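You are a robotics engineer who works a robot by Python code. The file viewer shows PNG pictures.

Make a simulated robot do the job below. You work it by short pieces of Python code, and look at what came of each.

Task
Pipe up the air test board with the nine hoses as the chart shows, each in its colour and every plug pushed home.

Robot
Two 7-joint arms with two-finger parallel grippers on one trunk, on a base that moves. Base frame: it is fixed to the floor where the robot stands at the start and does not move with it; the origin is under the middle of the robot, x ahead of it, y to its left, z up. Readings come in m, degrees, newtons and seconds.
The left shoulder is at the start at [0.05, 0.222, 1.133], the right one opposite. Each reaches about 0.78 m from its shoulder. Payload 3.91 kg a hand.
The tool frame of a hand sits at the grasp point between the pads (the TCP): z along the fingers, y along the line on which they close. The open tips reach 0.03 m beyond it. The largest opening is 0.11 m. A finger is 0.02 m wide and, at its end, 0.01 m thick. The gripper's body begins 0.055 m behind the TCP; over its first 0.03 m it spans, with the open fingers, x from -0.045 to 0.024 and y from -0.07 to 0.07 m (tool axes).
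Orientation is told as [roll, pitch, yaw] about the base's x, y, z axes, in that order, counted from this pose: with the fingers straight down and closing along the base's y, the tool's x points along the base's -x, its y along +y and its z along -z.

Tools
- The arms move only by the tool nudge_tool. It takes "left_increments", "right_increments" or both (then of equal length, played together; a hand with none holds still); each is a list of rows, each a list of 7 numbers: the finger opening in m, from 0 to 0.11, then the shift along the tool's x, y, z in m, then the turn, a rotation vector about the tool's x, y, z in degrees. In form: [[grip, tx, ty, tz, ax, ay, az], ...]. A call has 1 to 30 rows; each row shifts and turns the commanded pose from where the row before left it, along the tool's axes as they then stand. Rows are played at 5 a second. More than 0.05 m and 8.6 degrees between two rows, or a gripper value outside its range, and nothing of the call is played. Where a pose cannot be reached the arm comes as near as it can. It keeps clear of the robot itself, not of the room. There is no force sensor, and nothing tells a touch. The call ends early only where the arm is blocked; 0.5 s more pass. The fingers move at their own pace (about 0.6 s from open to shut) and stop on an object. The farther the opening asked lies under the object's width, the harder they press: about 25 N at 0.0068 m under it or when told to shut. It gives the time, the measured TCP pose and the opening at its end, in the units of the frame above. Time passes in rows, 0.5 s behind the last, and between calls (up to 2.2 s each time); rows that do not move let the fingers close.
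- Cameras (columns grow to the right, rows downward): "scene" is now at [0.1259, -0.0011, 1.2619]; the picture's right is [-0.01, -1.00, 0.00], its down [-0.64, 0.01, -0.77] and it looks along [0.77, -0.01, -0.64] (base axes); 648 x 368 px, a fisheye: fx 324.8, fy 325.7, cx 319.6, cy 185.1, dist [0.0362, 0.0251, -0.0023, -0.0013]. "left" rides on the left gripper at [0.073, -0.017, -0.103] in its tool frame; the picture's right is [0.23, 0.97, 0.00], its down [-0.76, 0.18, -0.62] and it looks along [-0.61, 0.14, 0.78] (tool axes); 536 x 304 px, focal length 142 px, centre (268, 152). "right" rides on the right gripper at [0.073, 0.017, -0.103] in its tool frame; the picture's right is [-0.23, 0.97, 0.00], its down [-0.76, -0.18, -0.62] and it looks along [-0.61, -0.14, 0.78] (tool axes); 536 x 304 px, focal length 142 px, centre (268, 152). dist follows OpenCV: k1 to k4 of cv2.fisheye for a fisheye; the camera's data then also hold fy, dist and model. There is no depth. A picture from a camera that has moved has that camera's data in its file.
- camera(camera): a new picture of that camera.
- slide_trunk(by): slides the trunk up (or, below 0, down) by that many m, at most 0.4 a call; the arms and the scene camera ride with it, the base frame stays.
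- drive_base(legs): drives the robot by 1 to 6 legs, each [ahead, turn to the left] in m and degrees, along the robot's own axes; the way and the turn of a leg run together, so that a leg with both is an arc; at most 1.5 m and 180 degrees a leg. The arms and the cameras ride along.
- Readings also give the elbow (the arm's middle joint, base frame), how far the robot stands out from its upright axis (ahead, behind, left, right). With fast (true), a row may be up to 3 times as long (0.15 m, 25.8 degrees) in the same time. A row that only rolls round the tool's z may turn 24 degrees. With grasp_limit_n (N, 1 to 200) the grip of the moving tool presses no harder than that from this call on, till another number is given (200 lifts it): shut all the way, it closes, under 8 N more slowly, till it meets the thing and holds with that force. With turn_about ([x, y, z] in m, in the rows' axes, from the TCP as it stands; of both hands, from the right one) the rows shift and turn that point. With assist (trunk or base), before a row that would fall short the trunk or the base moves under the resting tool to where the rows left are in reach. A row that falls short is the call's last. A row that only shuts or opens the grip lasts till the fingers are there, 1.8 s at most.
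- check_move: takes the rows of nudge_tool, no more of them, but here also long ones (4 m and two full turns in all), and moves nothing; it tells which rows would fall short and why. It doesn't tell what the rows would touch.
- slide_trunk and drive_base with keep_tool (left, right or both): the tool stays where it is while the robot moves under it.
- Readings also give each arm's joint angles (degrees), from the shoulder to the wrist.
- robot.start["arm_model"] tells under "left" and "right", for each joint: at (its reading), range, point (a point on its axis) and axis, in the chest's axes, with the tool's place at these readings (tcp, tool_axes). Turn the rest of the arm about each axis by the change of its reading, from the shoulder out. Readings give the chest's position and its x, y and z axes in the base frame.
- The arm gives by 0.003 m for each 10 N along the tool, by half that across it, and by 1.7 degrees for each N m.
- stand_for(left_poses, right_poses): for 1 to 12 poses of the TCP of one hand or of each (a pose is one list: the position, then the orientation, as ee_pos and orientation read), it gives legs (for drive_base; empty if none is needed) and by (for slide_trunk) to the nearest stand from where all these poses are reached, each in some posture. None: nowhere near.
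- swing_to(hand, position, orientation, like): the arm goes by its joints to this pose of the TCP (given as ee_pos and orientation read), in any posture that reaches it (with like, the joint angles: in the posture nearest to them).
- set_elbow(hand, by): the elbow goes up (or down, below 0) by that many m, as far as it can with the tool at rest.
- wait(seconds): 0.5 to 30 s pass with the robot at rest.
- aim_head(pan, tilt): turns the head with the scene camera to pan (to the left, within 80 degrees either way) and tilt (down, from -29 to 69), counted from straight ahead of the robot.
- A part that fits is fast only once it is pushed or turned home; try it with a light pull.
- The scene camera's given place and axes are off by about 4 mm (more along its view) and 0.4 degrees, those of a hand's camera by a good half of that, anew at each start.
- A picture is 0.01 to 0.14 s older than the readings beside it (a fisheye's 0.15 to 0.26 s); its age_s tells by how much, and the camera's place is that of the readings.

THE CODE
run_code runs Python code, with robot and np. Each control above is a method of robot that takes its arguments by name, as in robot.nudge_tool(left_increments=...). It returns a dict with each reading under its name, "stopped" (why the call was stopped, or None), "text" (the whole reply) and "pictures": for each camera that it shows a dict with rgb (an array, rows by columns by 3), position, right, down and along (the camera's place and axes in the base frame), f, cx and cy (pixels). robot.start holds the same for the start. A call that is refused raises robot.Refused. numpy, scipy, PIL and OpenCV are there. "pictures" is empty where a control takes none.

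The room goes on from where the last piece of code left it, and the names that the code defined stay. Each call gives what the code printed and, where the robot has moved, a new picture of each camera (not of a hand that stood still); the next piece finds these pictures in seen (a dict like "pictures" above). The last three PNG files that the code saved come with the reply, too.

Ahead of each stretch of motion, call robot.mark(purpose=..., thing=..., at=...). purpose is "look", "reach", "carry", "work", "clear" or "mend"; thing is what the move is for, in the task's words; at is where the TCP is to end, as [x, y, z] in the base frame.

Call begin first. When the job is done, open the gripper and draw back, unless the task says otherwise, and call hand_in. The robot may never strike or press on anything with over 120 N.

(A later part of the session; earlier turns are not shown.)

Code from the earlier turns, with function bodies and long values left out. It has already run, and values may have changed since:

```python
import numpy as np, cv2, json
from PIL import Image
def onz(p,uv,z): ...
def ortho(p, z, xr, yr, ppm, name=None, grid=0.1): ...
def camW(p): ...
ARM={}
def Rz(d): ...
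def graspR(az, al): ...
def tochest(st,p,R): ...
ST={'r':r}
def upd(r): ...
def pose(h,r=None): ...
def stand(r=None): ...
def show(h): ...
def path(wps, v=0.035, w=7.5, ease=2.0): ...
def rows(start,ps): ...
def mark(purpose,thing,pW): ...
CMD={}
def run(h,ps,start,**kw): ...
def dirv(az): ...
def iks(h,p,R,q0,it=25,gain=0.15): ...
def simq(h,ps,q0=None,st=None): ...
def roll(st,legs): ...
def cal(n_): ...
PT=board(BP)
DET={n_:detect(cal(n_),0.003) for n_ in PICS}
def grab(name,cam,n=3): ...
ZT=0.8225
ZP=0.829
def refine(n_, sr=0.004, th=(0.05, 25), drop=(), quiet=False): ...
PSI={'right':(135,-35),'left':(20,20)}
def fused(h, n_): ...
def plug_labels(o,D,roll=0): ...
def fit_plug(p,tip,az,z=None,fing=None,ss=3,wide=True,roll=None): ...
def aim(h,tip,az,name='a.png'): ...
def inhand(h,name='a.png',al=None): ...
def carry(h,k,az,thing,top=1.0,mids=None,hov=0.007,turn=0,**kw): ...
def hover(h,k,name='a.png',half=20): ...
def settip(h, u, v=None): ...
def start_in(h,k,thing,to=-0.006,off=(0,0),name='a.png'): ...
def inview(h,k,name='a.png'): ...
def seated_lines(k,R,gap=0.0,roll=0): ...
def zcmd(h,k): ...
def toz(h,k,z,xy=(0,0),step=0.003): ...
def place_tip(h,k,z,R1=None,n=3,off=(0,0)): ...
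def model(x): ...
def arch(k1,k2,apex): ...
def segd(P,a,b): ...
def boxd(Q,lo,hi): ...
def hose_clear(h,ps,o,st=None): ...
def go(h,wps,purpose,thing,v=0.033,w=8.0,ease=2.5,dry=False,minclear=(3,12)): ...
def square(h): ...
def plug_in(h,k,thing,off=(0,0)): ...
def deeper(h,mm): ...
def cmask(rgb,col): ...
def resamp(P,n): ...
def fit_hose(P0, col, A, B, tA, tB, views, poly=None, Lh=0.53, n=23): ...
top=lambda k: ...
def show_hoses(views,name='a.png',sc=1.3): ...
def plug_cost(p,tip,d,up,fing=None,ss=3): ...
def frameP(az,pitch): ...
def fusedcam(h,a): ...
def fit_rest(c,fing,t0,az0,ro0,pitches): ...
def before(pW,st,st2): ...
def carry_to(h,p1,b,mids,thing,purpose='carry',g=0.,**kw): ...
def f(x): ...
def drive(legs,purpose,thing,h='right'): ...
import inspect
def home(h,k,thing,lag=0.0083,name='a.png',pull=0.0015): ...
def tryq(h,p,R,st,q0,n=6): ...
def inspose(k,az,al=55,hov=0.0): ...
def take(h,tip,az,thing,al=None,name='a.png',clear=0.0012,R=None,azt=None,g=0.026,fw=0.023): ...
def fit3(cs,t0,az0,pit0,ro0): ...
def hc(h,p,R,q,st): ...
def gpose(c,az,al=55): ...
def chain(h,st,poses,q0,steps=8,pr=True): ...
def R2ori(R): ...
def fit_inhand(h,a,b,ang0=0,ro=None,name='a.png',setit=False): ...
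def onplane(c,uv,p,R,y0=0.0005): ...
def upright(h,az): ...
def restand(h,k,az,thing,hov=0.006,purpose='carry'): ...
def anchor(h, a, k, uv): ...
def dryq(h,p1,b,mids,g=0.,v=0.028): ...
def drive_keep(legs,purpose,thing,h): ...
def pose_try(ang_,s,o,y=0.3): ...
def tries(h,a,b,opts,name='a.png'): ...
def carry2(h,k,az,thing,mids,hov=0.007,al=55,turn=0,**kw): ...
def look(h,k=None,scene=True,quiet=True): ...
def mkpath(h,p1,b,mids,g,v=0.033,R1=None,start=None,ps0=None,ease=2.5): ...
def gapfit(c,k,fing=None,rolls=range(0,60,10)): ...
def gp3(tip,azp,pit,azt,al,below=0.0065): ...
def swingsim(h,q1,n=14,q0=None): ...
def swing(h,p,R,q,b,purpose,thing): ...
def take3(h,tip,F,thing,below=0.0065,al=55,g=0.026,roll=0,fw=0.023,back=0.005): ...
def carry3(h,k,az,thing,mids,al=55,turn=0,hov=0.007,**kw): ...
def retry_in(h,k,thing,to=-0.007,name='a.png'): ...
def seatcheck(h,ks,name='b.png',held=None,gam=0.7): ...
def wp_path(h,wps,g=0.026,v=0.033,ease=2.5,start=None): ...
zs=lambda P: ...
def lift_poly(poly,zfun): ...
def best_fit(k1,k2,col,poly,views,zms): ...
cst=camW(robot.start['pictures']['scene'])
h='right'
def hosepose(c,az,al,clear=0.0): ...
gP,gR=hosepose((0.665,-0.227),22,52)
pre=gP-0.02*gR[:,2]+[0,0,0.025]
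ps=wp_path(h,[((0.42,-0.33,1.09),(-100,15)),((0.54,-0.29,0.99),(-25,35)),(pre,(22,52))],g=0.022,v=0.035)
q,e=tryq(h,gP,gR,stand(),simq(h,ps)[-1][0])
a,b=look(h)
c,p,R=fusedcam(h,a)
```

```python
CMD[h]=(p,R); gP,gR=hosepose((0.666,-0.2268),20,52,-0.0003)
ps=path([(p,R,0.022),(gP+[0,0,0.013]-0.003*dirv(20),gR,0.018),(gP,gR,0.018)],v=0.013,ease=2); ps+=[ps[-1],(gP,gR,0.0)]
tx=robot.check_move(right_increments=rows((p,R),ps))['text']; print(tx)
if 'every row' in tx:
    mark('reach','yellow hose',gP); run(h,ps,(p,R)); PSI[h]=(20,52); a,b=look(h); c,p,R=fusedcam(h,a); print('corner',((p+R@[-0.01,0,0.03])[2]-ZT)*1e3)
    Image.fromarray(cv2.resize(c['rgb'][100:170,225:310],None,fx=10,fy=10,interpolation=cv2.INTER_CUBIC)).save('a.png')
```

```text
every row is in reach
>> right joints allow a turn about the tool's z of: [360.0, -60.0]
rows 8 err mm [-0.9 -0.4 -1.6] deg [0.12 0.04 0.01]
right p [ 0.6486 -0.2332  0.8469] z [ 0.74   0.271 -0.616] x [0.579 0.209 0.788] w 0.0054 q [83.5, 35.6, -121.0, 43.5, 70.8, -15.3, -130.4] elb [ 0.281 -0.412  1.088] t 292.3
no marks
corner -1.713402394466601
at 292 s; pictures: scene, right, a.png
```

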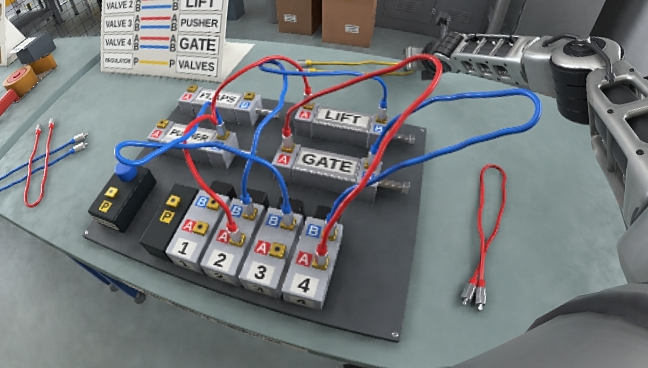

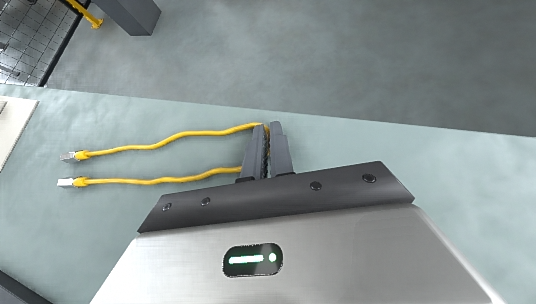

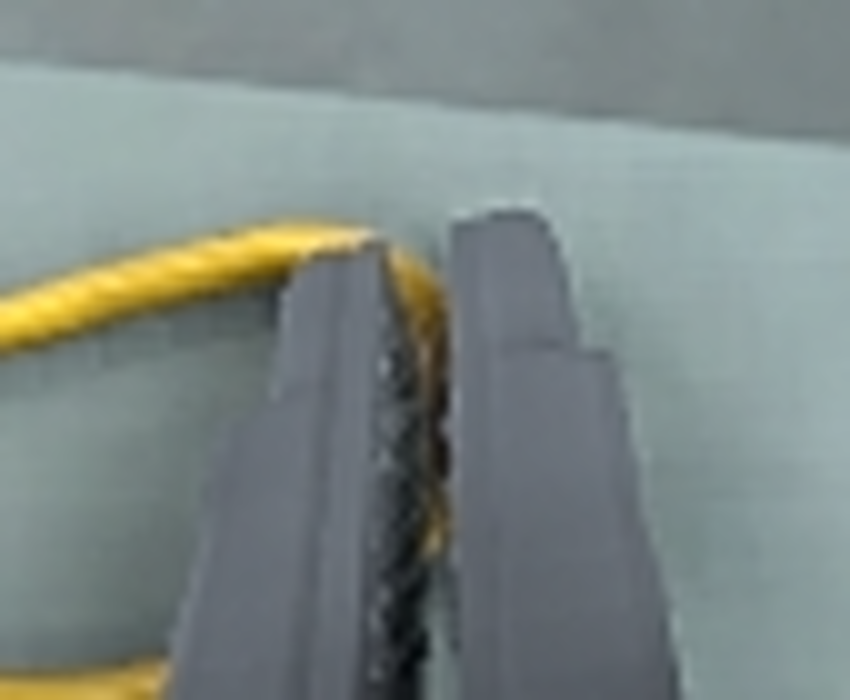

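```python
ps=wp_path(h,[((0.635,-0.205,0.94),(18,52)),((0.58,-0.11,1.10),(12,55)),((0.47,-0.04,1.25),(0,60))],g=0.0,v=0.03)
tx=robot.check_move(right_increments=rows(CMD[h],ps))['text']; print(tx)
q=simq(h,ps)[-1][0]
for s in ([-0.168,-0.229,30,1.2],[-0.18,-0.245,50,1.2],[-0.19,-0.255,70,1.2],[-0.195,-0.265,92,1.2]):
    for i in range(3): q,e=iks(h,*tochest(np.array(s),ps[-1][0]+[0,0,0.068],ps[-1][1]),q)
    print(s,q.round(0),round(e,4))
if 'every row' in tx: mark('carry','yellow hose',ps[-1][0]); run(h,ps,CMD[h]); PSI[h]=(0,60)
```

```text
right rows 19 clear [ 5 30] [[83, 37, -116, 44, 68, -18, -132], [89, 41, -102, 59, 57, -38, -128], [96, 36, -94, 64, 52, -56, -123], [103, 27, -89, 65, 49, -72, -118], [112, 16, -86, 62, 47, -89, -112], [113, 13, -86, 61, 47, -92, -111]] 0.0002
to hoses: hand [124, 121, 125, 138, 145, 165, 193, 205, 226, 234] arm [39, 51, 57, 55, 50, 46, 46, 50, 59, 64]
every row is in reach
[-0.168, -0.229, 30, 1.2] [ 113.   14.  -85.   62.   46.  -92. -111.] 0.0
[-0.18, -0.245, 50, 1.2] [ 116.   42.  -88.   81.   44. -103. -108.] 0.0
[-0.19, -0.255, 70, 1.2] [ 125.   71.  -92.   96.   39. -112. -113.] 0.0
[-0.195, -0.265, 92, 1.2] [  73.  108.  -35.  105.   40. -112. -120.] 0.0001
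>> right joints allow a turn about the tool's z of: [330.0, -70.0]
rows 19 err mm [-0.5  0.8 -2.8] deg [-0.25 -0.3  -0.18]
right p [ 0.4695 -0.0392  1.2472] z [ 0.869 -0.005 -0.495] x [0.495 0.002 0.869] w 0.0049 q [126.3, 11.3, -112.1, 62.3, 68.8, -80.4, -102.3] elb [ 0.216 -0.31   1.299] t 296.6
at 297 s; pictures: scene, right
```

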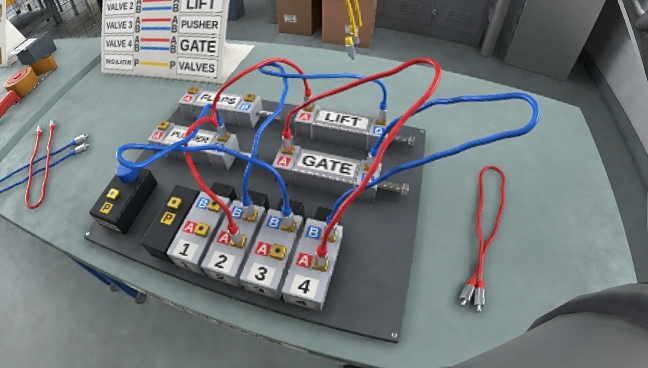

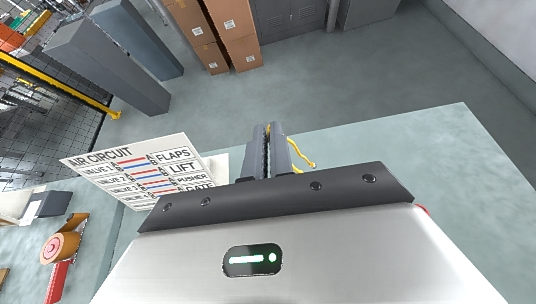

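```python
a,b=look(h); cR,p,R=fusedcam(h,a); cS=cal(b); grab('Lx','left',2); refine('Lx',0.006,(0.09,15),quiet=True); cL=cal('Lx')
Image.fromarray(np.hstack([cv2.resize(cR['rgb'][100:200,225:335],None,fx=6,fy=6,interpolation=cv2.INTER_CUBIC),cv2.resize(cS['rgb'][0:100,280:390],None,fx=6,fy=6,interpolation=cv2.INTER_CUBIC),cv2.resize(cL['rgb'][154:304,416:536],None,fx=4,fy=4,interpolation=cv2.INTER_CUBIC)])).save('a.png')
print(robot.camera(camera='right')['text'])
```

```text
no marks
taken
at 300 s; pictures: a.png
```

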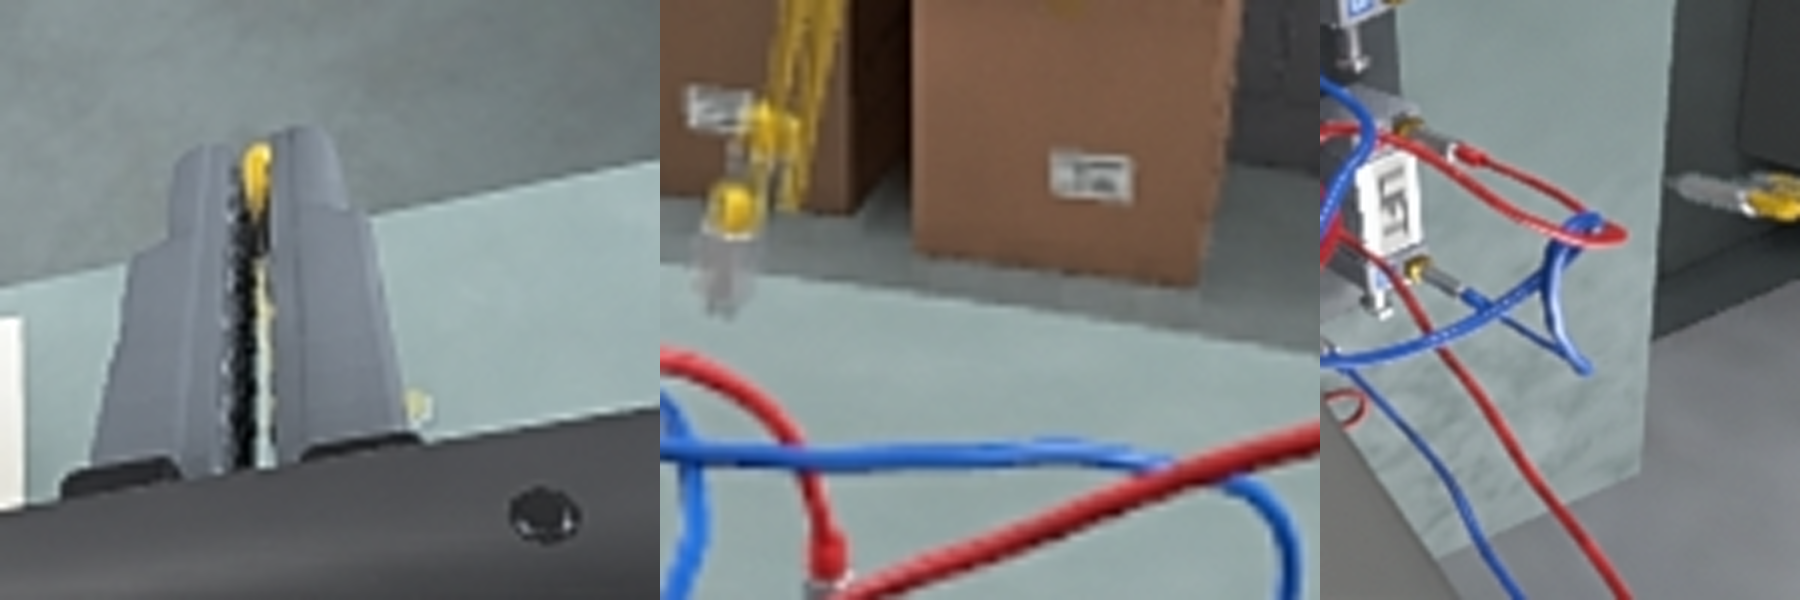

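```python
p,R=CMD[h]; s0=stand(); q=np.array(ST['r']['right_joint angles'])
for zt,dz in ((1.21,0.0),(1.21,0.04)):
    q=np.array(ST['r']['right_joint angles'])
    for t in np.linspace(0,1,5):
        s=np.r_[roll(s0,[[-0.04*t,45*t]]),zt]
        for i in range(3): q,e=iks(h,*tochest(s,p+[0,0,dz],R),q)
        print(s.round(3),q.round(0),round(e,4),hc(h,p+[0,0,dz],R,q,s)[:2])
s1=np.r_[roll(s0,[[-0.04,45]]),1.21]; loc=Rz(s1[2]).T@(p+0.03*R[:,2]-[s1[0],s1[1],0])
for legs in ([[0,16]],[[0,16],[0.15,0]],[[0,16],[0.32,0]]):
    e=roll(s1,legs); print(e.round(3),(Rz(e[2])@loc+[e[0],e[1],0]).round(3))
```

```text
[-0.167 -0.227 29.599  1.21 ] [ 115.   17. -104.   72.   55.  -84.  -95.] 0.0 (234, 140)
[-0.176 -0.233 40.849  1.21 ] [113.  34. -99.  84.  48. -93. -96.] 0.0 (234, 119)
[-0.182 -0.24  52.099  1.21 ] [ 112.   51.  -95.   93.   44. -100.  -97.] 0.0001 (234, 102)
[-0.188 -0.249 63.349  1.21 ] [ 113.   68.  -93.  101.   40. -105. -100.] 0.0 (234, 88)
[-0.191 -0.258 74.599  1.21 ] [ 112.   84.  -88.  108.   35. -109. -106.] 0.0 (234, 75)
[-0.167 -0.227 29.599  1.21 ] [ 118.   15. -102.   67.   58.  -85. -100.] 0.0002 (266, 147)
[-0.176 -0.233 40.849  1.21 ] [ 116.   32.  -97.   79.   50.  -94. -100.] 0.0 (266, 126)
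[-0.182 -0.24  52.099  1.21 ] [ 116.   49.  -94.   89.   46. -101. -102.] 0.0001 (266, 108)
[-0.188 -0.249 63.349  1.21 ] [ 118.   65.  -93.   97.   41. -107. -105.] 0.0 (266, 95)
[-0.191 -0.258 74.599  1.21 ] [ 121.   81.  -90.  103.   36. -112. -111.] 0.0002 (266, 84)
[-0.191 -0.258 90.599] [0.409 0.141 1.235]
[-0.193 -0.108 90.599] [0.408 0.291 1.235]
[-0.195  0.062 90.599] [0.406 0.461 1.235]
at 300 s; pictures: none, as the robot has not moved
```

```python
def trunk(by,purpose,thing,h):
    mark(purpose,thing,CMD[h][0]+[0,0,by]); r=upd(robot.slide_trunk(by=by))
    for k in('left','right'): CMD[k]=pose(k)
    print(stand())
trunk(0.075,'carry','yellow hose','right')
drive_keep([[-0.035,34]],'carry','yellow hose','right')
s=stand(); print(s)
```

```text
[-0.1675 -0.2269 29.5991  1.2037]
stand [-0.191  -0.2532 63.2863  1.2072]
right p [ 0.4698 -0.0434  1.3211] z [ 0.866 -0.004 -0.5  ] x [ 0.5   -0.     0.866] w 0.0048 q [146.6, 57.5, -127.0, 92.0, 57.0, -97.4, -100.2] elb [ 0.295 -0.324  1.345] t 307.5
left p [-0.3812  0.2789  1.1527] z [ 0.008  0.415 -0.91 ] x [0.025 0.91  0.415] w 0.0265 q [109.5, 85.6, -85.4, 119.2, 81.9, -97.2, -123.9] elb [-0.617  0.059  1.222] t 307.5
[-0.191  -0.2532 63.2863  1.2072]
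at 307 s; pictures: scene, right, left
```

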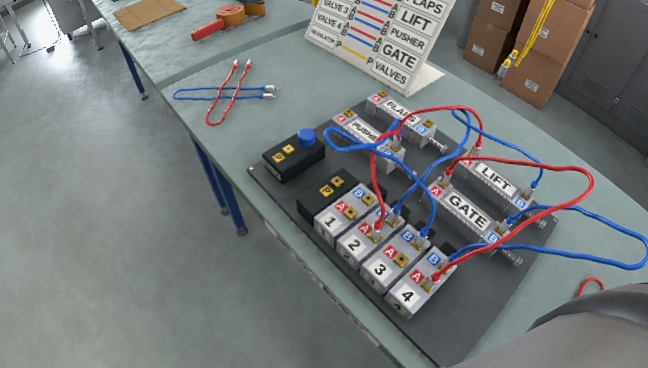

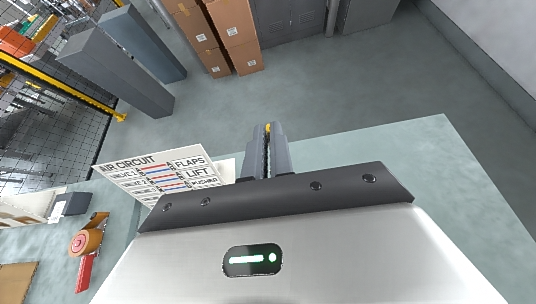

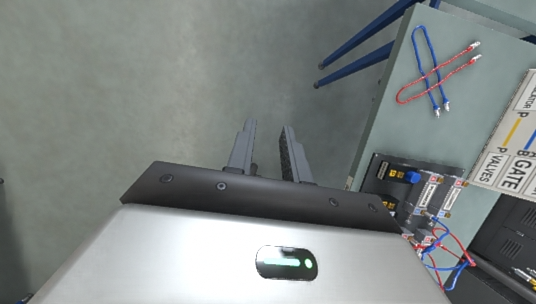

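```python
drive([[0,28],[0.32,0]],'carry','yellow hose',h='right')
```

```text
stand [-0.2014  0.0794 91.8289  1.2063] planned [-0.1982  0.0667 91.2863] shoulders [0.0189 0.1365] [-0.4249  0.1223]
right p [0.28   0.5798 1.3208] z [ 0.761  0.415 -0.498] x [0.438 0.237 0.867] w 0.0048 q [146.5, 57.6, -126.9, 92.1, 56.9, -97.5, -100.1] elb [0.255 0.249 1.345] t 311.2
at 311 s; pictures: scene, right, left
```

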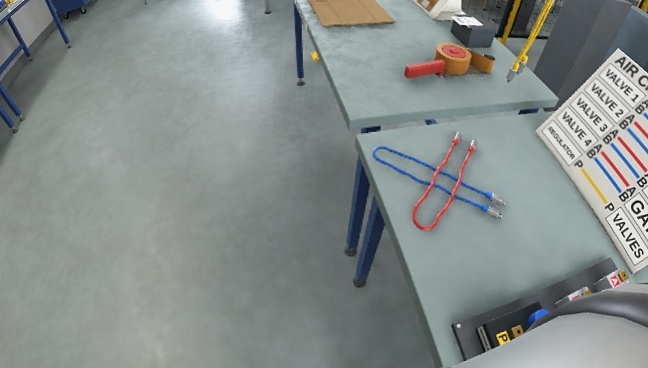

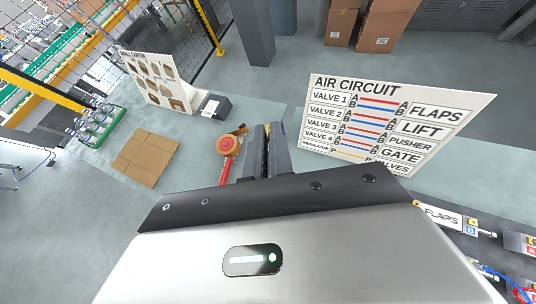

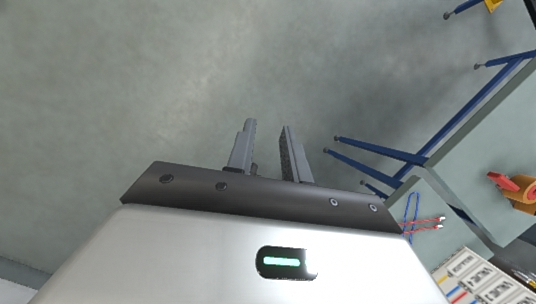

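```python
h='right'; print(PSI[h],CMD[h][0])
def tcp_for(c,b): R=graspR(*b); return np.array(c)-R@[-0.01,0,0.03]
W_=[(tcp_for((0.375,0.585,1.20),(5,52)),(5,52)),(tcp_for((0.385,0.575,1.125),(-8,48)),(-8,48)),(tcp_for((0.372,0.46,1.065),(-12,44)),(-12,44)),(tcp_for((0.35,0.35,0.96),(-13,40)),(-13,40)),(tcp_for((0.335,0.295,0.838),(-13,36)),(-13,36))]
ps=wp_path(h,W_,g=0.0,v=0.024,ease=3); print(robot.check_move(right_increments=rows(CMD[h],ps))['text'])
```

```text
(np.float64(28.54269591257696), 60) [0.28   0.5798 1.3208]
right rows 29 clear [15 53] [[143, 59, -123, 91, 55, -99, -101], [125, 61, -108, 80, 47, -104, -99], [108, 58, -101, 68, 47, -107, -86], [103, 71, -99, 85, 51, -111, -73], [106, 86, -106, 106, 53, -112, -64], [89, 98, -101, 119, 52, -104, -54], [75, 101, -106, 123, 47, -89, -43], [66, 97, -110, 120, 42, -79, -34], [66, 97, -110, 120, 42, -79, -34]] 0.0002
to hoses: hand [503, 505, 505, 501, 492, 466, 423, 377, 332, 288, 248, 213, 183, 161, 154] arm [154, 154, 154, 154, 154, 154, 153, 151, 146, 142, 140, 140, 141, 141, 141]
every row is in reach
at 313 s; pictures: scene
```

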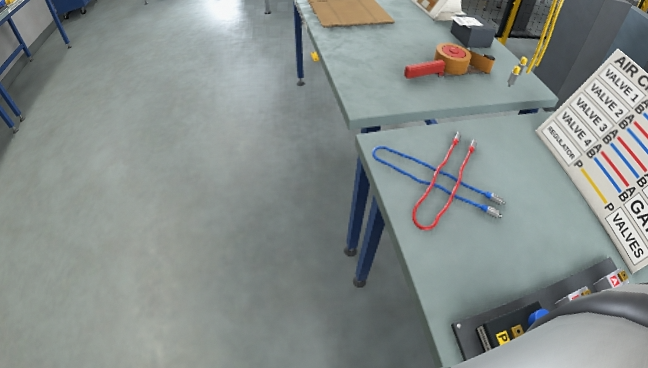

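```python
ps=wp_path(h,[(tcp_for((0.365,0.585,1.20),(5,54)),(5,54)),(tcp_for((0.385,0.575,1.122),(-8,50)),(-8,50))],g=0.0,v=0.022,ease=3)
tx=robot.check_move(right_increments=rows(CMD[h],ps))['text']
if 'every row' in tx: mark('carry','yellow hose',ps[-1][0]); run(h,ps,CMD[h]); PSI[h]=(-8,50)
```

```text
right rows 12 clear [300 327] [[143, 59, -123, 91, 55, -99, -101], [124, 60, -108, 82, 47, -106, -96], [109, 59, -102, 71, 46, -107, -86], [104, 59, -100, 68, 46, -107, -82]] 0.0002
to hoses: hand [503, 502, 500, 496, 490, 485] arm [154, 154, 154, 154, 154, 154]
>> right joints allow a turn about the tool's z of: [260.0, -100.0]
rows 12 err mm [-2.5 -1.   0.1] deg [-0.   -0.   -0.05]
right p [0.3661 0.5763 1.149 ] z [ 0.758 -0.107 -0.643] x [ 0.636 -0.09   0.766] w 0.0048 q [119.8, 55.1, -127.1, 68.5, 61.7, -99.9, -75.4] elb [0.247 0.31  1.287] t 318.6
at 319 s; pictures: scene, right
```

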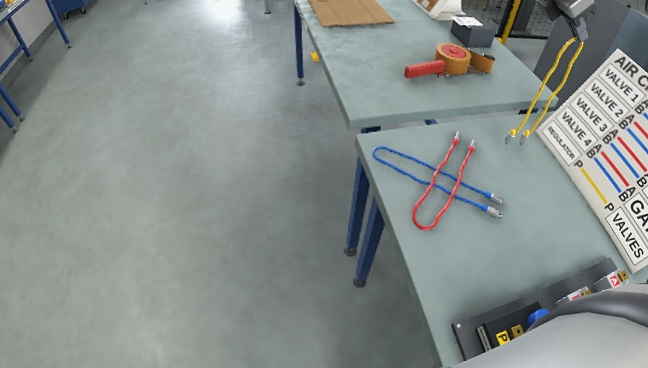

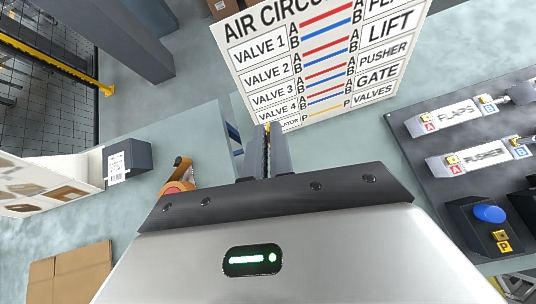

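```python
grab('Sy','scene',3); c=cal('Sy'); print([onz(c,uv,ZT).round(3) for uv in ((505,145),(520,146))])
Image.fromarray(cv2.resize(c['rgb'][20:170,460:610],None,fx=6,fy=6,interpolation=cv2.INTER_CUBIC)).save('a.png')
```

```text
[array([0.354, 0.592, 0.822]), array([0.397, 0.582, 0.822])]
at 321 s; pictures: a.png
```

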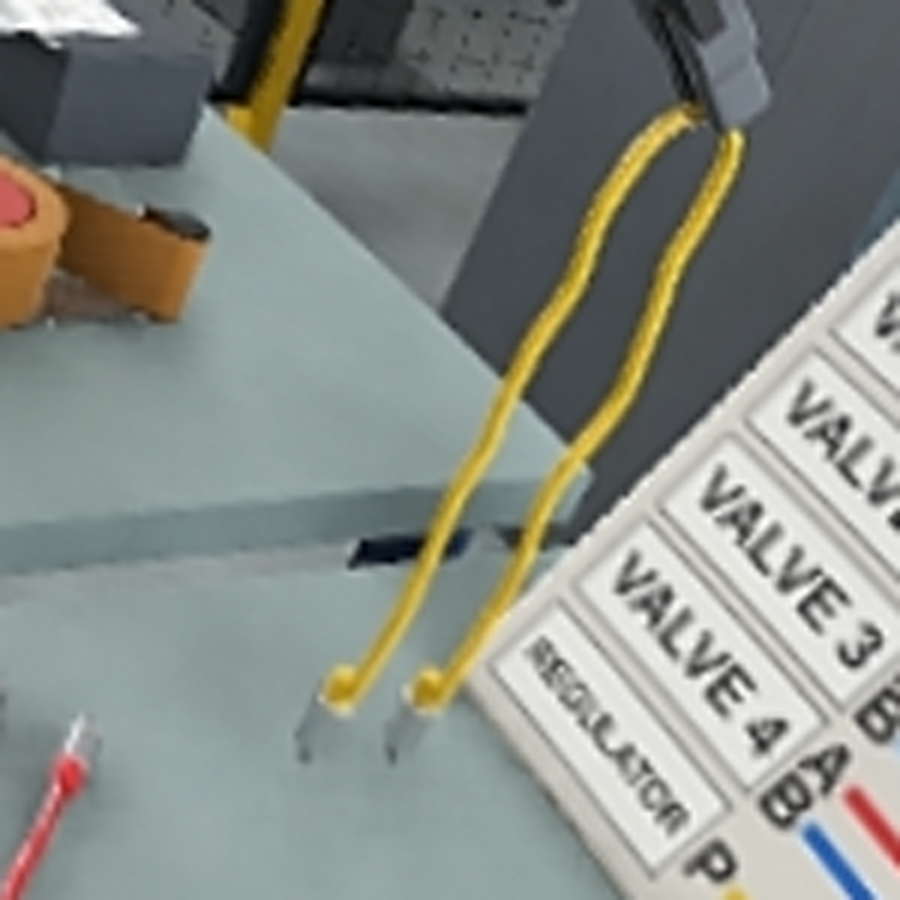

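```python
import inspect
h='right'
cS=grab('S_a','scene',3); cR=grab('R_a','right',3)
Image.fromarray(cv2.resize(cS['rgb'],None,fx=2,fy=2,interpolation=cv2.INTER_CUBIC)).save('a.png')
Image.fromarray(cv2.resize(cR['rgb'],None,fx=2,fy=2,interpolation=cv2.INTER_CUBIC)).save('b.png')
ps=wp_path(h,[(tcp_for((0.372,0.46,1.065),(-12,44)),(-12,44)),(tcp_for((0.35,0.35,0.96),(-13,40)),(-13,40)),(tcp_for((0.335,0.295,0.838),(-13,36)),(-13,36))],g=0.0,v=0.024,ease=3)
print(robot.check_move(right_increments=rows(CMD[h],ps))['text']); print(CMD[h][0],pose(h)[0]); print(ps[-1][0])
```

```text
right rows 21 clear [15 53] [[118, 57, -123, 70, 59, -101, -76], [111, 73, -109, 89, 53, -111, -71], [104, 88, -105, 108, 53, -112, -63], [88, 98, -100, 120, 52, -103, -54], [74, 101, -106, 123, 46, -89, -42], [66, 97, -110, 120, 42, -79, -34], [66, 97, -110, 120, 42, -79, -34]] 0.0002
to hoses: hand [481, 453, 412, 368, 325, 283, 244, 211, 182, 160, 154] arm [156, 156, 155, 152, 147, 143, 142, 142, 143, 143, 143]
every row is in reach
[0.3686 0.5773 1.1489] [0.3661 0.5763 1.149 ]
[0.3257 0.2971 0.8681]
at 325 s; pictures: scene, a.png, b.png
```

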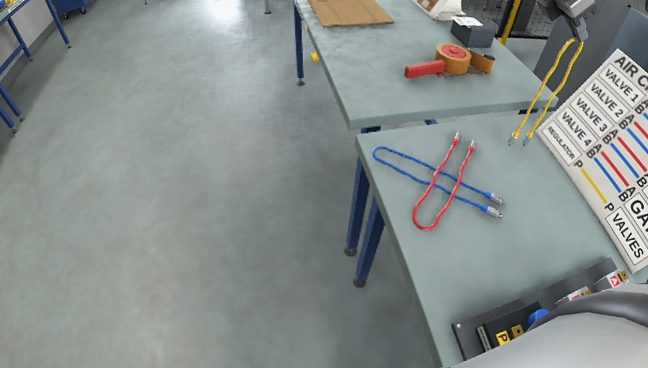

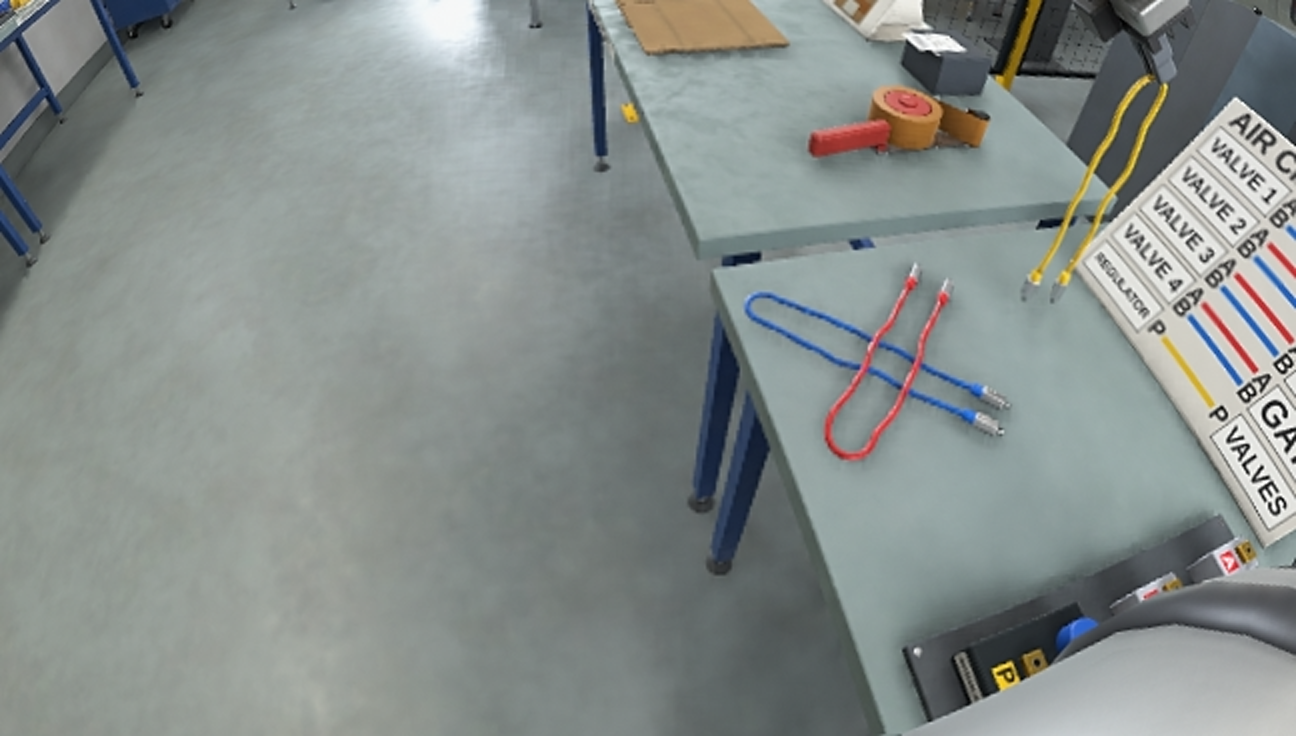

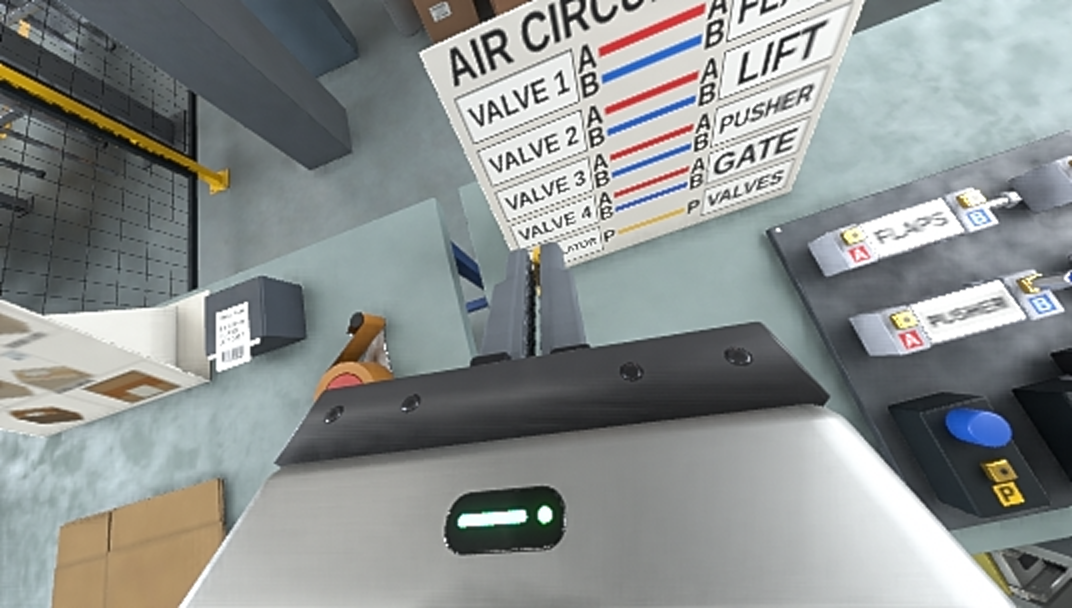

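```python
mark('carry','yellow hose',ps[-1][0]); run(h,ps,CMD[h]); PSI[h]=(-13,36)
cS=grab('S_a','scene',3)
Image.fromarray(cv2.resize(cS['rgb'][60:330,300:648],None,fx=3.5,fy=3.5,interpolation=cv2.INTER_CUBIC)).save('a.png')
```

```text
>> right joints allow a turn about the tool's z of: [210.0, -130.0]
rows 21 err mm [-1.6 -1.8  0.9] deg [-0.18 -0.06 -0.07]
right p [0.3241 0.2954 0.869 ] z [ 0.573 -0.135 -0.808] x [ 0.787 -0.181  0.589] w 0.0049 q [84.1, 98.6, -126.7, 119.7, 41.0, -81.2, -36.2] elb [0.315 0.115 1.202] t 329.8
at 330 s; pictures: scene, right, a.png
```

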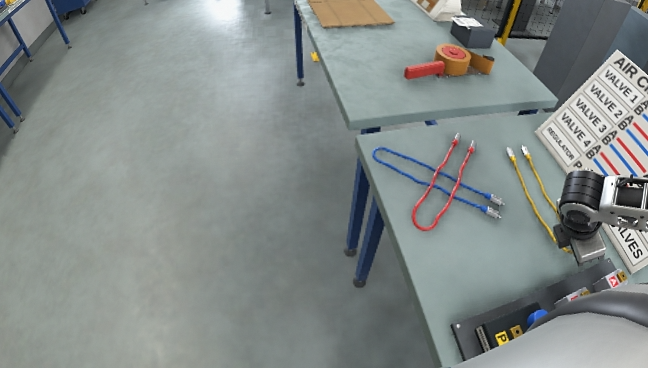

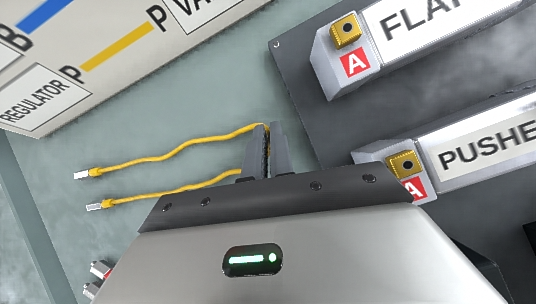

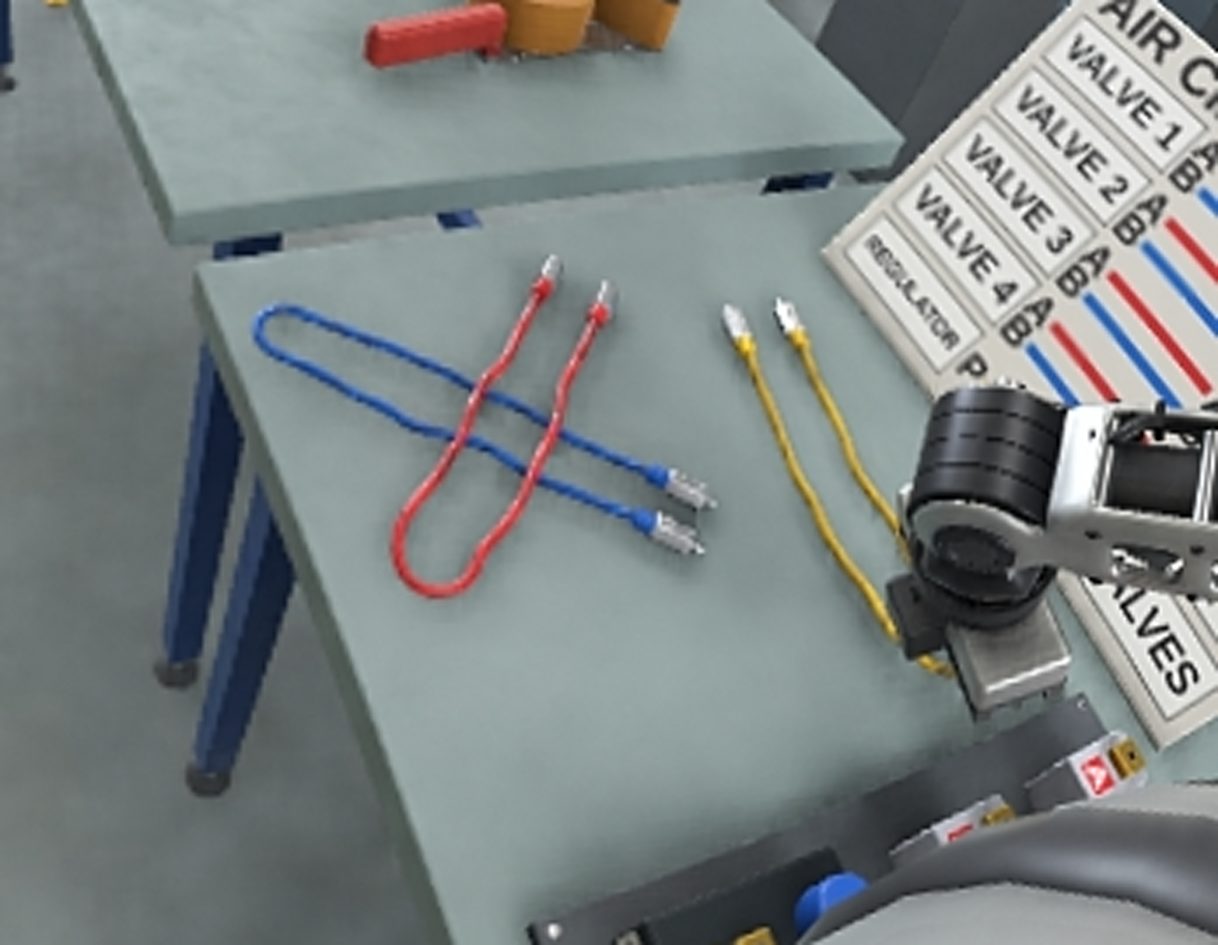

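```python
h='right'; st=stand(); p0,R0_=CMD[h]
loc=lambda x,y,z,st=st: Rz(st[2])@[x,y,0]+[st[0],st[1],z]
pk=loc(0.32,-0.38,1.21); print(pk)
ps=[(p0,R0_,0.03)]+wp_path(h,[(p0+[-0.012,0.003,0.05],None),((0.27,0.33,1.06),(-15,30)),(pk,(-18,25))],g=0.03,v=0.04)
print(robot.check_move(right_increments=rows(CMD[h],ps))['text'])
o=simq(h,ps); q=o[-1][0]
for dh in range(0,-92,-13):
    s2=st+[0,0,dh,0]; p=Rz(dh)@(pk-[st[0],st[1],0])+[st[0],st[1],0]; print(dh,p.round(2),hc(h,p,Rz(dh)@ps[-1][1],q,s2))
pl,Rl_=pose('left'); ql=np.array(ST['r']['left_joint angles'])
for dh in range(0,-92,-30):
    s2=st+[0,0,dh,0]; p=Rz(dh)@(pl-[st[0],st[1],0])+[st[0],st[1],0]; print('L',dh,p.round(2),hc('left',p,Rz(dh)@Rl_,ql,s2))
print({k:PT['h'+k].round(3).tolist() for k in ('LA','LB','GA','GB')}); print(ST['r']['stands out'])
```

```text
[0.1682 0.4126 1.21  ]
right rows 13 clear [23 61] [[80, 99, -122, 121, 42, -82, -36], [82, 106, -94, 134, 60, -103, -47], [13, 109, -1, 127, 95, -109, -40], [-5, 136, 15, 114, 119, -97, -42], [-5, 136, 15, 114, 119, -97, -42]] 0.0002
to hoses: hand [155, 170, 199, 226, 274, 332, 350] arm [141, 143, 143, 149, 157, 157, 157]
every row is in reach
0 [0.17 0.41 1.21] (350, 157, array([0.2198, 0.1822, 1.425 ]))
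-13 [0.23 0.32 1.21] (294, 145, array([0.2319, 0.0849, 1.425 ]))
-26 [0.28 0.22 1.21] (244, 142, array([ 0.2217, -0.0127,  1.425 ]))
-39 [0.29 0.11 1.21] (195, 143, array([ 0.1899, -0.1055,  1.425 ]))
-52 [ 0.29 -0.01  1.21] (177, 159, array([ 0.138 , -0.1887,  1.425 ]))
-65 [ 0.26 -0.11  1.21] (151, 187, array([ 0.0687, -0.2582,  1.425 ]))
-78 [ 0.2  -0.21  1.21] (116, 223, array([-0.0144, -0.3103,  1.425 ]))
-91 [ 0.12 -0.29  1.21] (95, 263, array([-0.1071, -0.3423,  1.425 ]))
L 0 [-0.62  0.46  1.15] (725, 492, array([-0.7215,  0.1529,  1.224 ]))
L -30 [-0.38  0.62  1.15] (637, 468, array([-0.6157,  0.4033,  1.224 ]))
L -60 [-0.09  0.63  1.15] (509, 412, array([-0.3988,  0.5672,  1.224 ]))
L -90 [0.17 0.5  1.15] (367, 332, array([-0.1291,  0.6008,  1.224 ]))
{'LA': [0.382, -0.043, 0.88], 'LB': [0.382, -0.175, 0.88], 'GA': [0.272, -0.043, 0.88], 'GB': [0.272, -0.175, 0.88]}
[0.424, 0.293, 0.579, 0.58]
at 330 s; pictures: scene
```

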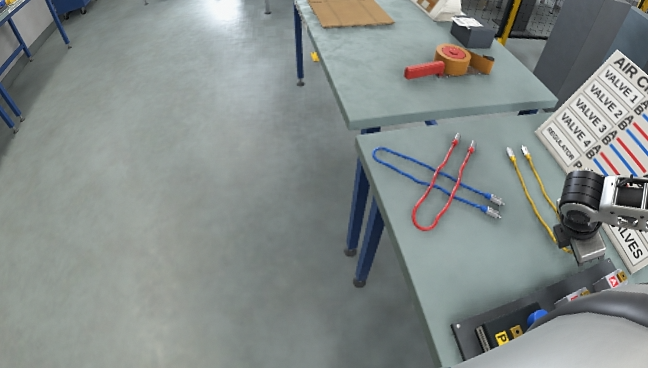

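```python
for pk,b in [((0.31,0.40,1.17),(-13,45)),((0.28,0.44,1.17),(-13,45)),((0.33,0.42,1.17),(-10,50)),((0.25,0.47,1.17),(-15,40))]:
    print(pk,b)
    ps=[(p0,R0_,0.03)]+wp_path(h,[(p0+[-0.012,0.003,0.05],None),(pk,b)],g=0.03,v=0.035)
    print(robot.check_move(right_increments=rows(CMD[h],ps))['text'])
    q=simq(h,ps)[-1][0]; out=[]
    for dh in range(0,-92,-13):
        s2=st+[0,0,dh,0]; p=Rz(dh)@(np.array(pk)-[st[0],st[1],0])+[st[0],st[1],0]; out.append(hc(h,p,Rz(dh)@ps[-1][1],q,s2)[:2])
    print(out,p.round(2))
```

```text
(0.31, 0.4, 1.17) (-13, 45)
right rows 12 clear [22 60] [[80, 99, -122, 121, 41, -82, -36], [80, 106, -96, 131, 54, -101, -49], [24, 105, -22, 124, 71, -112, -53], [1, 121, -2, 115, 82, -104, -54]] 0.0002
to hoses: hand [155, 167, 197, 235, 279, 322] arm [141, 143, 143, 145, 156, 157]
every row is in reach
[(328, 157), (273, 145), (195, 142), (157, 143), (120, 159), (87, 187), (73, 185), (108, 173)] [ 0.11 -0.44  1.17]
(0.28, 0.44, 1.17) (-13, 45)
right rows 13 clear [22 60] [[80, 99, -122, 121, 41, -82, -36], [80, 105, -97, 132, 54, -101, -46], [6, 106, -7, 125, 74, -110, -46], [-14, 129, 9, 110, 89, -99, -50], [-14, 129, 9, 110, 89, -99, -50]] 0.0002
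to hoses: hand [155, 167, 197, 228, 273, 328, 351] arm [141, 143, 143, 146, 157, 157, 157]
every row is in reach
[(351, 157), (297, 145), (220, 142), (162, 143), (152, 159), (82, 187), (58, 198), (90, 170)] [ 0.15 -0.41  1.17]
(0.33, 0.42, 1.17) (-10, 50)
right rows 13 clear [22 59] [[80, 99, -122, 121, 41, -82, -36], [79, 106, -98, 131, 52, -99, -48], [34, 102, -34, 124, 64, -112, -55], [-5, 121, 0, 112, 75, -103, -57], [-5, 121, 0, 112, 75, -103, -57]] 0.0002
to hoses: hand [155, 166, 194, 232, 274, 324, 345] arm [141, 143, 143, 144, 154, 157, 157]
every row is in reach
[(345, 157), (278, 145), (211, 142), (170, 143), (134, 159), (102, 187), (79, 174), (112, 158)] [ 0.13 -0.46  1.17]
(0.25, 0.47, 1.17) (-15, 40)
right rows 14 clear [22 59] [[80, 99, -122, 121, 41, -82, -36], [79, 104, -98, 132, 54, -101, -45], [2, 104, -3, 125, 76, -110, -43], [-21, 133, 15, 105, 97, -98, -48], [-21, 137, 13, 103, 100, -95, -49]] 0.0001
to hoses: hand [155, 166, 196, 225, 269, 323, 371] arm [141, 143, 143, 145, 156, 157, 157]
every row is in reach
[(377, 157), (319, 145), (241, 142), (171, 143), (156, 159), (95, 187), (67, 214), (87, 184)] [ 0.18 -0.38  1.17]
at 330 s; pictures: scene
```

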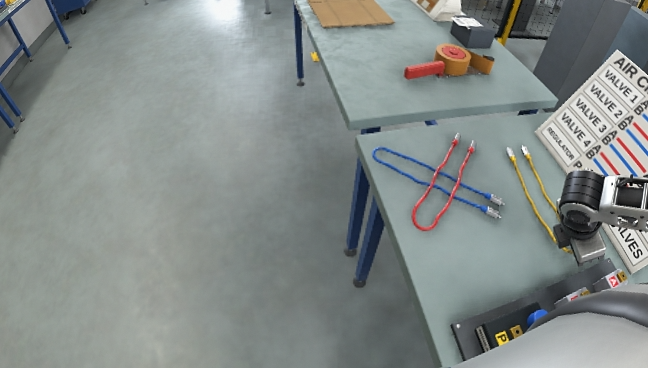

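```python
pk,b=(0.31,0.40,1.175),(-13,45)
ps=[(p0,R0_,0.03)]+wp_path(h,[(p0+[-0.012,0.003,0.05],None),(pk,b)],g=0.03,v=0.032)
mark('clear','yellow hose',np.array(pk)); run(h,ps,CMD[h]); PSI[h]=b
cS=grab('S_Y','scene',3); cR=grab('R_Y','right',3)
ortho(cS,ZP,(-0.02,0.5),(0.2,0.72),1700,'a.png');
```

```text
right rows 13 clear [21 59] [[80, 99, -122, 121, 41, -82, -36], [79, 106, -98, 131, 53, -99, -48], [40, 104, -38, 126, 68, -112, -53], [1, 122, -2, 115, 83, -103, -55], [1, 122, -2, 115, 83, -103, -55]] 0.0002
to hoses: hand [155, 166, 192, 226, 263, 310, 330] arm [141, 143, 143, 144, 153, 157, 157]
>> right joints allow a turn about the tool's z of: [230.0, -110.0]
rows 14 err mm [-1.  -1.4 -0.5] deg [-0.    0.   -0.15]
right p [0.309  0.3986 1.1745] z [ 0.689 -0.161 -0.707] x [ 0.689 -0.161  0.707] w 0.0299 q [1.5, 116.6, 1.9, 115.1, 79.7, -109.7, -55.5] elb [0.278 0.163 1.341] t 333.7
at 334 s; pictures: scene, right, a.png
```

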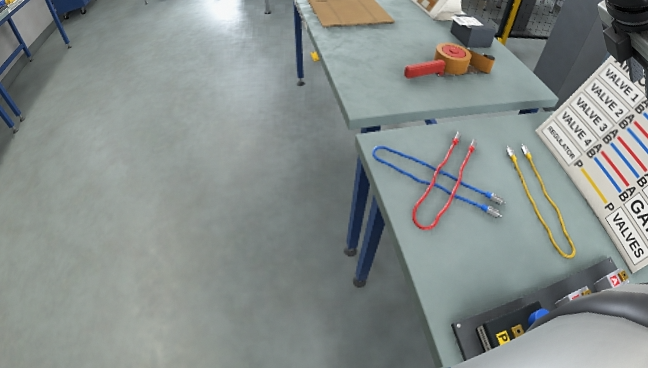

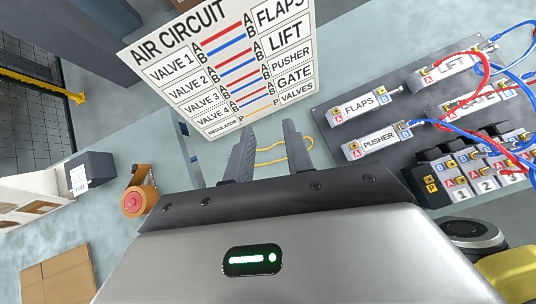

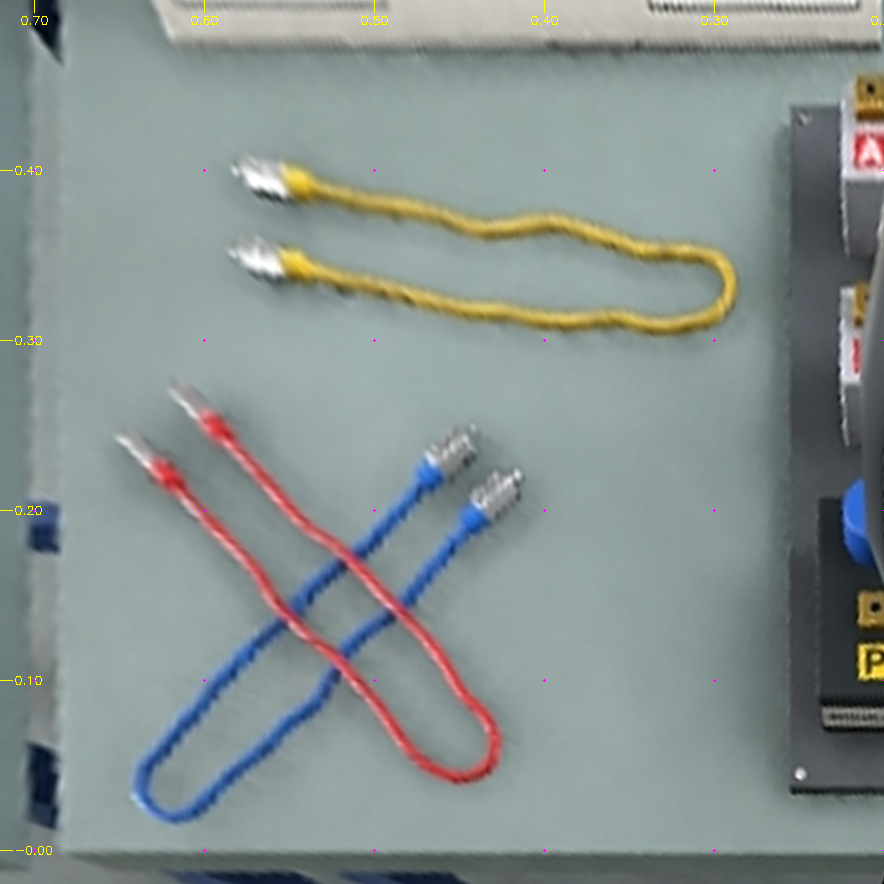

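```python
st=stand(); ql=np.array(ST['r']['left_joint angles']); print(ql, st)
for hd in (0,10):
    T2=np.array([st[0],st[1],hd,st[3]]); print('heading',hd)
    seq=[('RlR',gpose((0.262,0.605),44),(44,55)),('FA',inspose('FA',-70),(110,-35)),('BlR',gpose((0.21,0.43),-45),(-45,55)),('FB',inspose('FB',-50),(130,-35)),
         ('BlL',gpose((0.235,0.455),0),(0,55)),('1B',inspose('1B',-50),(130,-35)),('RlL',gpose((0.24,0.62),70),(70,55)),('1A',inspose('1A',-45),(135,-35)),
         ('PA',inspose('PA',-50),(130,-35)),('3A',inspose('3A',-15),(165,-35)),('Y1',gpose((0.347,0.565),80),(80,55)),('RP',inspose('RP',-45),(135,-35)),('Y2',gpose((0.396,0.563),80),(80,55)),('VP',inspose('VP',-30),(150,-35))]
    chain('left',T2,seq,ql)
print(ARM['left']['rng'])
```

```text
[ 104.    85.5  -79.5  119.2   81.7  -97.8 -124. ] [-0.2014  0.0794 91.8289  1.2069]
heading 0
   RlR [67, 71, -113, 96, 5, -58, -58] e 0.0 hand 353 arm 325 elb [-0.05  0.58  1.16]
   FA [72, 36, -84, 68, 104, -54, -48] e 0.1 hand 141 arm 254 elb [0.09 0.46 1.13]
   BlR [85, 80, -137, 95, 25, 25, -140] e 0.1 hand 343 arm 325 elb [-0.09  0.59  1.19]
   FB [75, 22, -92, 76, 74, -45, 7] e 0.2 hand 14 arm 115 elb [0.12 0.39 1.13]
   BlL [62, 79, -114, 112, -29, -37, -62] e 0.1 hand 303 arm 325 elb [-0.09  0.59  1.16]
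   1B [62, 25, -93, 125, 33, -71, 55] e 0.0 hand -34 arm 36 elb [0.09 0.41 1.07]
   RlL [70, 63, -113, 90, 23, -77, -50] e 0.0 hand 332 arm 325 elb [-0.01  0.56  1.15]
   1A [64, 21, -101, 131, 26, -79, 71] e 0.0 hand 0 arm 63 elb [0.1  0.39 1.08]
   PA [76, 55, -99, 111, 67, -40, 14] e 0.1 hand 113 arm 199 elb [0.03 0.53 1.16]
   3A [70, -16, -105, 102, 36, -96, 106] e 0.1 hand 0 arm 40 elb [0.11 0.2  1.11]
   Y1 [73, 35, -114, 55, 42, -78, -55] e 0.1 hand 274 arm 279 elb [0.09 0.46 1.12]
   RP [50, 67, -87, 141, 33, -52, 39] e 17.4 hand 96 arm 183 elb [-0.05  0.57  1.12]
   Y2 [67, 21, -104, 25, 41, -69, -69] e 0.0 hand 283 arm 251 elb [0.11 0.39 1.09]
   VP [63, 29, -100, 135, 23, -84, 79] e 0.0 hand 5 arm 76 elb [0.09 0.43 1.08]
heading 10
   RlR [66, 58, -105, 88, 7, -57, -67] e 0.0 hand 353 arm 354 elb [-0.08  0.57  1.13]
   FA [72, 17, -80, 51, 102, -60, -56] e 0.0 hand 141 arm 255 elb [0.07 0.42 1.12]
   BlR [73, 67, -118, 89, 4, 24, -120] e 0.0 hand 343 arm 354 elb [-0.12  0.59  1.16]
   FB [81, 5, -102, 61, 91, -39, -4] e 0.0 hand 14 arm 115 elb [0.1  0.36 1.16]
   BlL [67, 66, -114, 106, -20, -34, -71] e 0.1 hand 303 arm 332 elb [-0.11  0.59  1.15]
   1B [62, 16, -93, 118, 37, -68, 46] e 0.1 hand -34 arm 36 elb [0.05 0.41 1.07]
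   RlL [72, 48, -113, 81, 25, -75, -54] e 0.0 hand 332 arm 337 elb [-0.03  0.55  1.14]
   1A [64, 13, -100, 125, 30, -75, 62] e 0.0 hand 0 arm 63 elb [0.06 0.4  1.07]
   PA [76, 40, -97, 101, 73, -42, 6] e 0.2 hand 113 arm 199 elb [0.01 0.52 1.15]
   3A [50, -20, -97, 97, 18, -100, 84] e 0.1 hand 0 arm 45 elb [0.03 0.22 1.03]
   Y1 [70, 16, -110, 34, 41, -73, -65] e 0.1 hand 274 arm 279 elb [0.07 0.41 1.1 ]
   RP [62, 56, -95, 138, 38, -54, 38] e 0.1 hand 96 arm 188 elb [-0.07  0.57  1.12]
   Y2 [68, 1, -141, 6, 78, -61, -76] e 32.5 hand 283 arm 216 elb [0.08 0.35 1.08]
   VP [67, -20, -76, 5, 91, -63, -29] e 296.4 hand 5 arm 92 elb [0.08 0.23 1.1 ]
[[ -66.  170.]
 [ -23.  147.]
 [-147.  147.]
 [   2.  144.]
 [-164.  164.]
 [-115.  115.]
 [-172.  172.]]
at 334 s; pictures: none, as the robot has not moved
```

```python
drive([[0,-91.8]],'reach','red hose','left')
mark('look','air test board',CMD['left'][0]); upd(robot.aim_head(pan=12,tilt=52))
a,b=look('left'); print(a,b,len(DET.get(b,{})),len(DET.get(a,{})))
cS=cal(b)
Image.fromarray(cv2.resize(cS['rgb'],None,fx=3,fy=3,interpolation=cv2.INTER_CUBIC)).save('a.png'); show('right')
```

```text
stand [-0.2025  0.0792 -2.1914  1.2061] planned [-0.2014  0.0794  0.0289] shoulders [-0.161  -0.1445] [-0.144   0.2992]
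left p [0.2048 0.4739 1.1534] z [ 0.382  0.166 -0.909] x [0.837 0.355 0.416] w 0.0265 q [103.9, 85.5, -79.5, 119.1, 81.6, -97.7, -124.0] elb [-0.09   0.595  1.218] t 338.2
L105 S105 26 7
right p [ 0.0795 -0.453   1.1747] z [-0.208 -0.677 -0.706] x [-0.207 -0.675  0.708] w 0.0299 q [1.8, 116.4, 1.7, 115.2, 79.5, -109.7, -55.6] elb [-0.156 -0.411  1.341] t 339.5
at 340 s; pictures: scene, right, left, a.png
```

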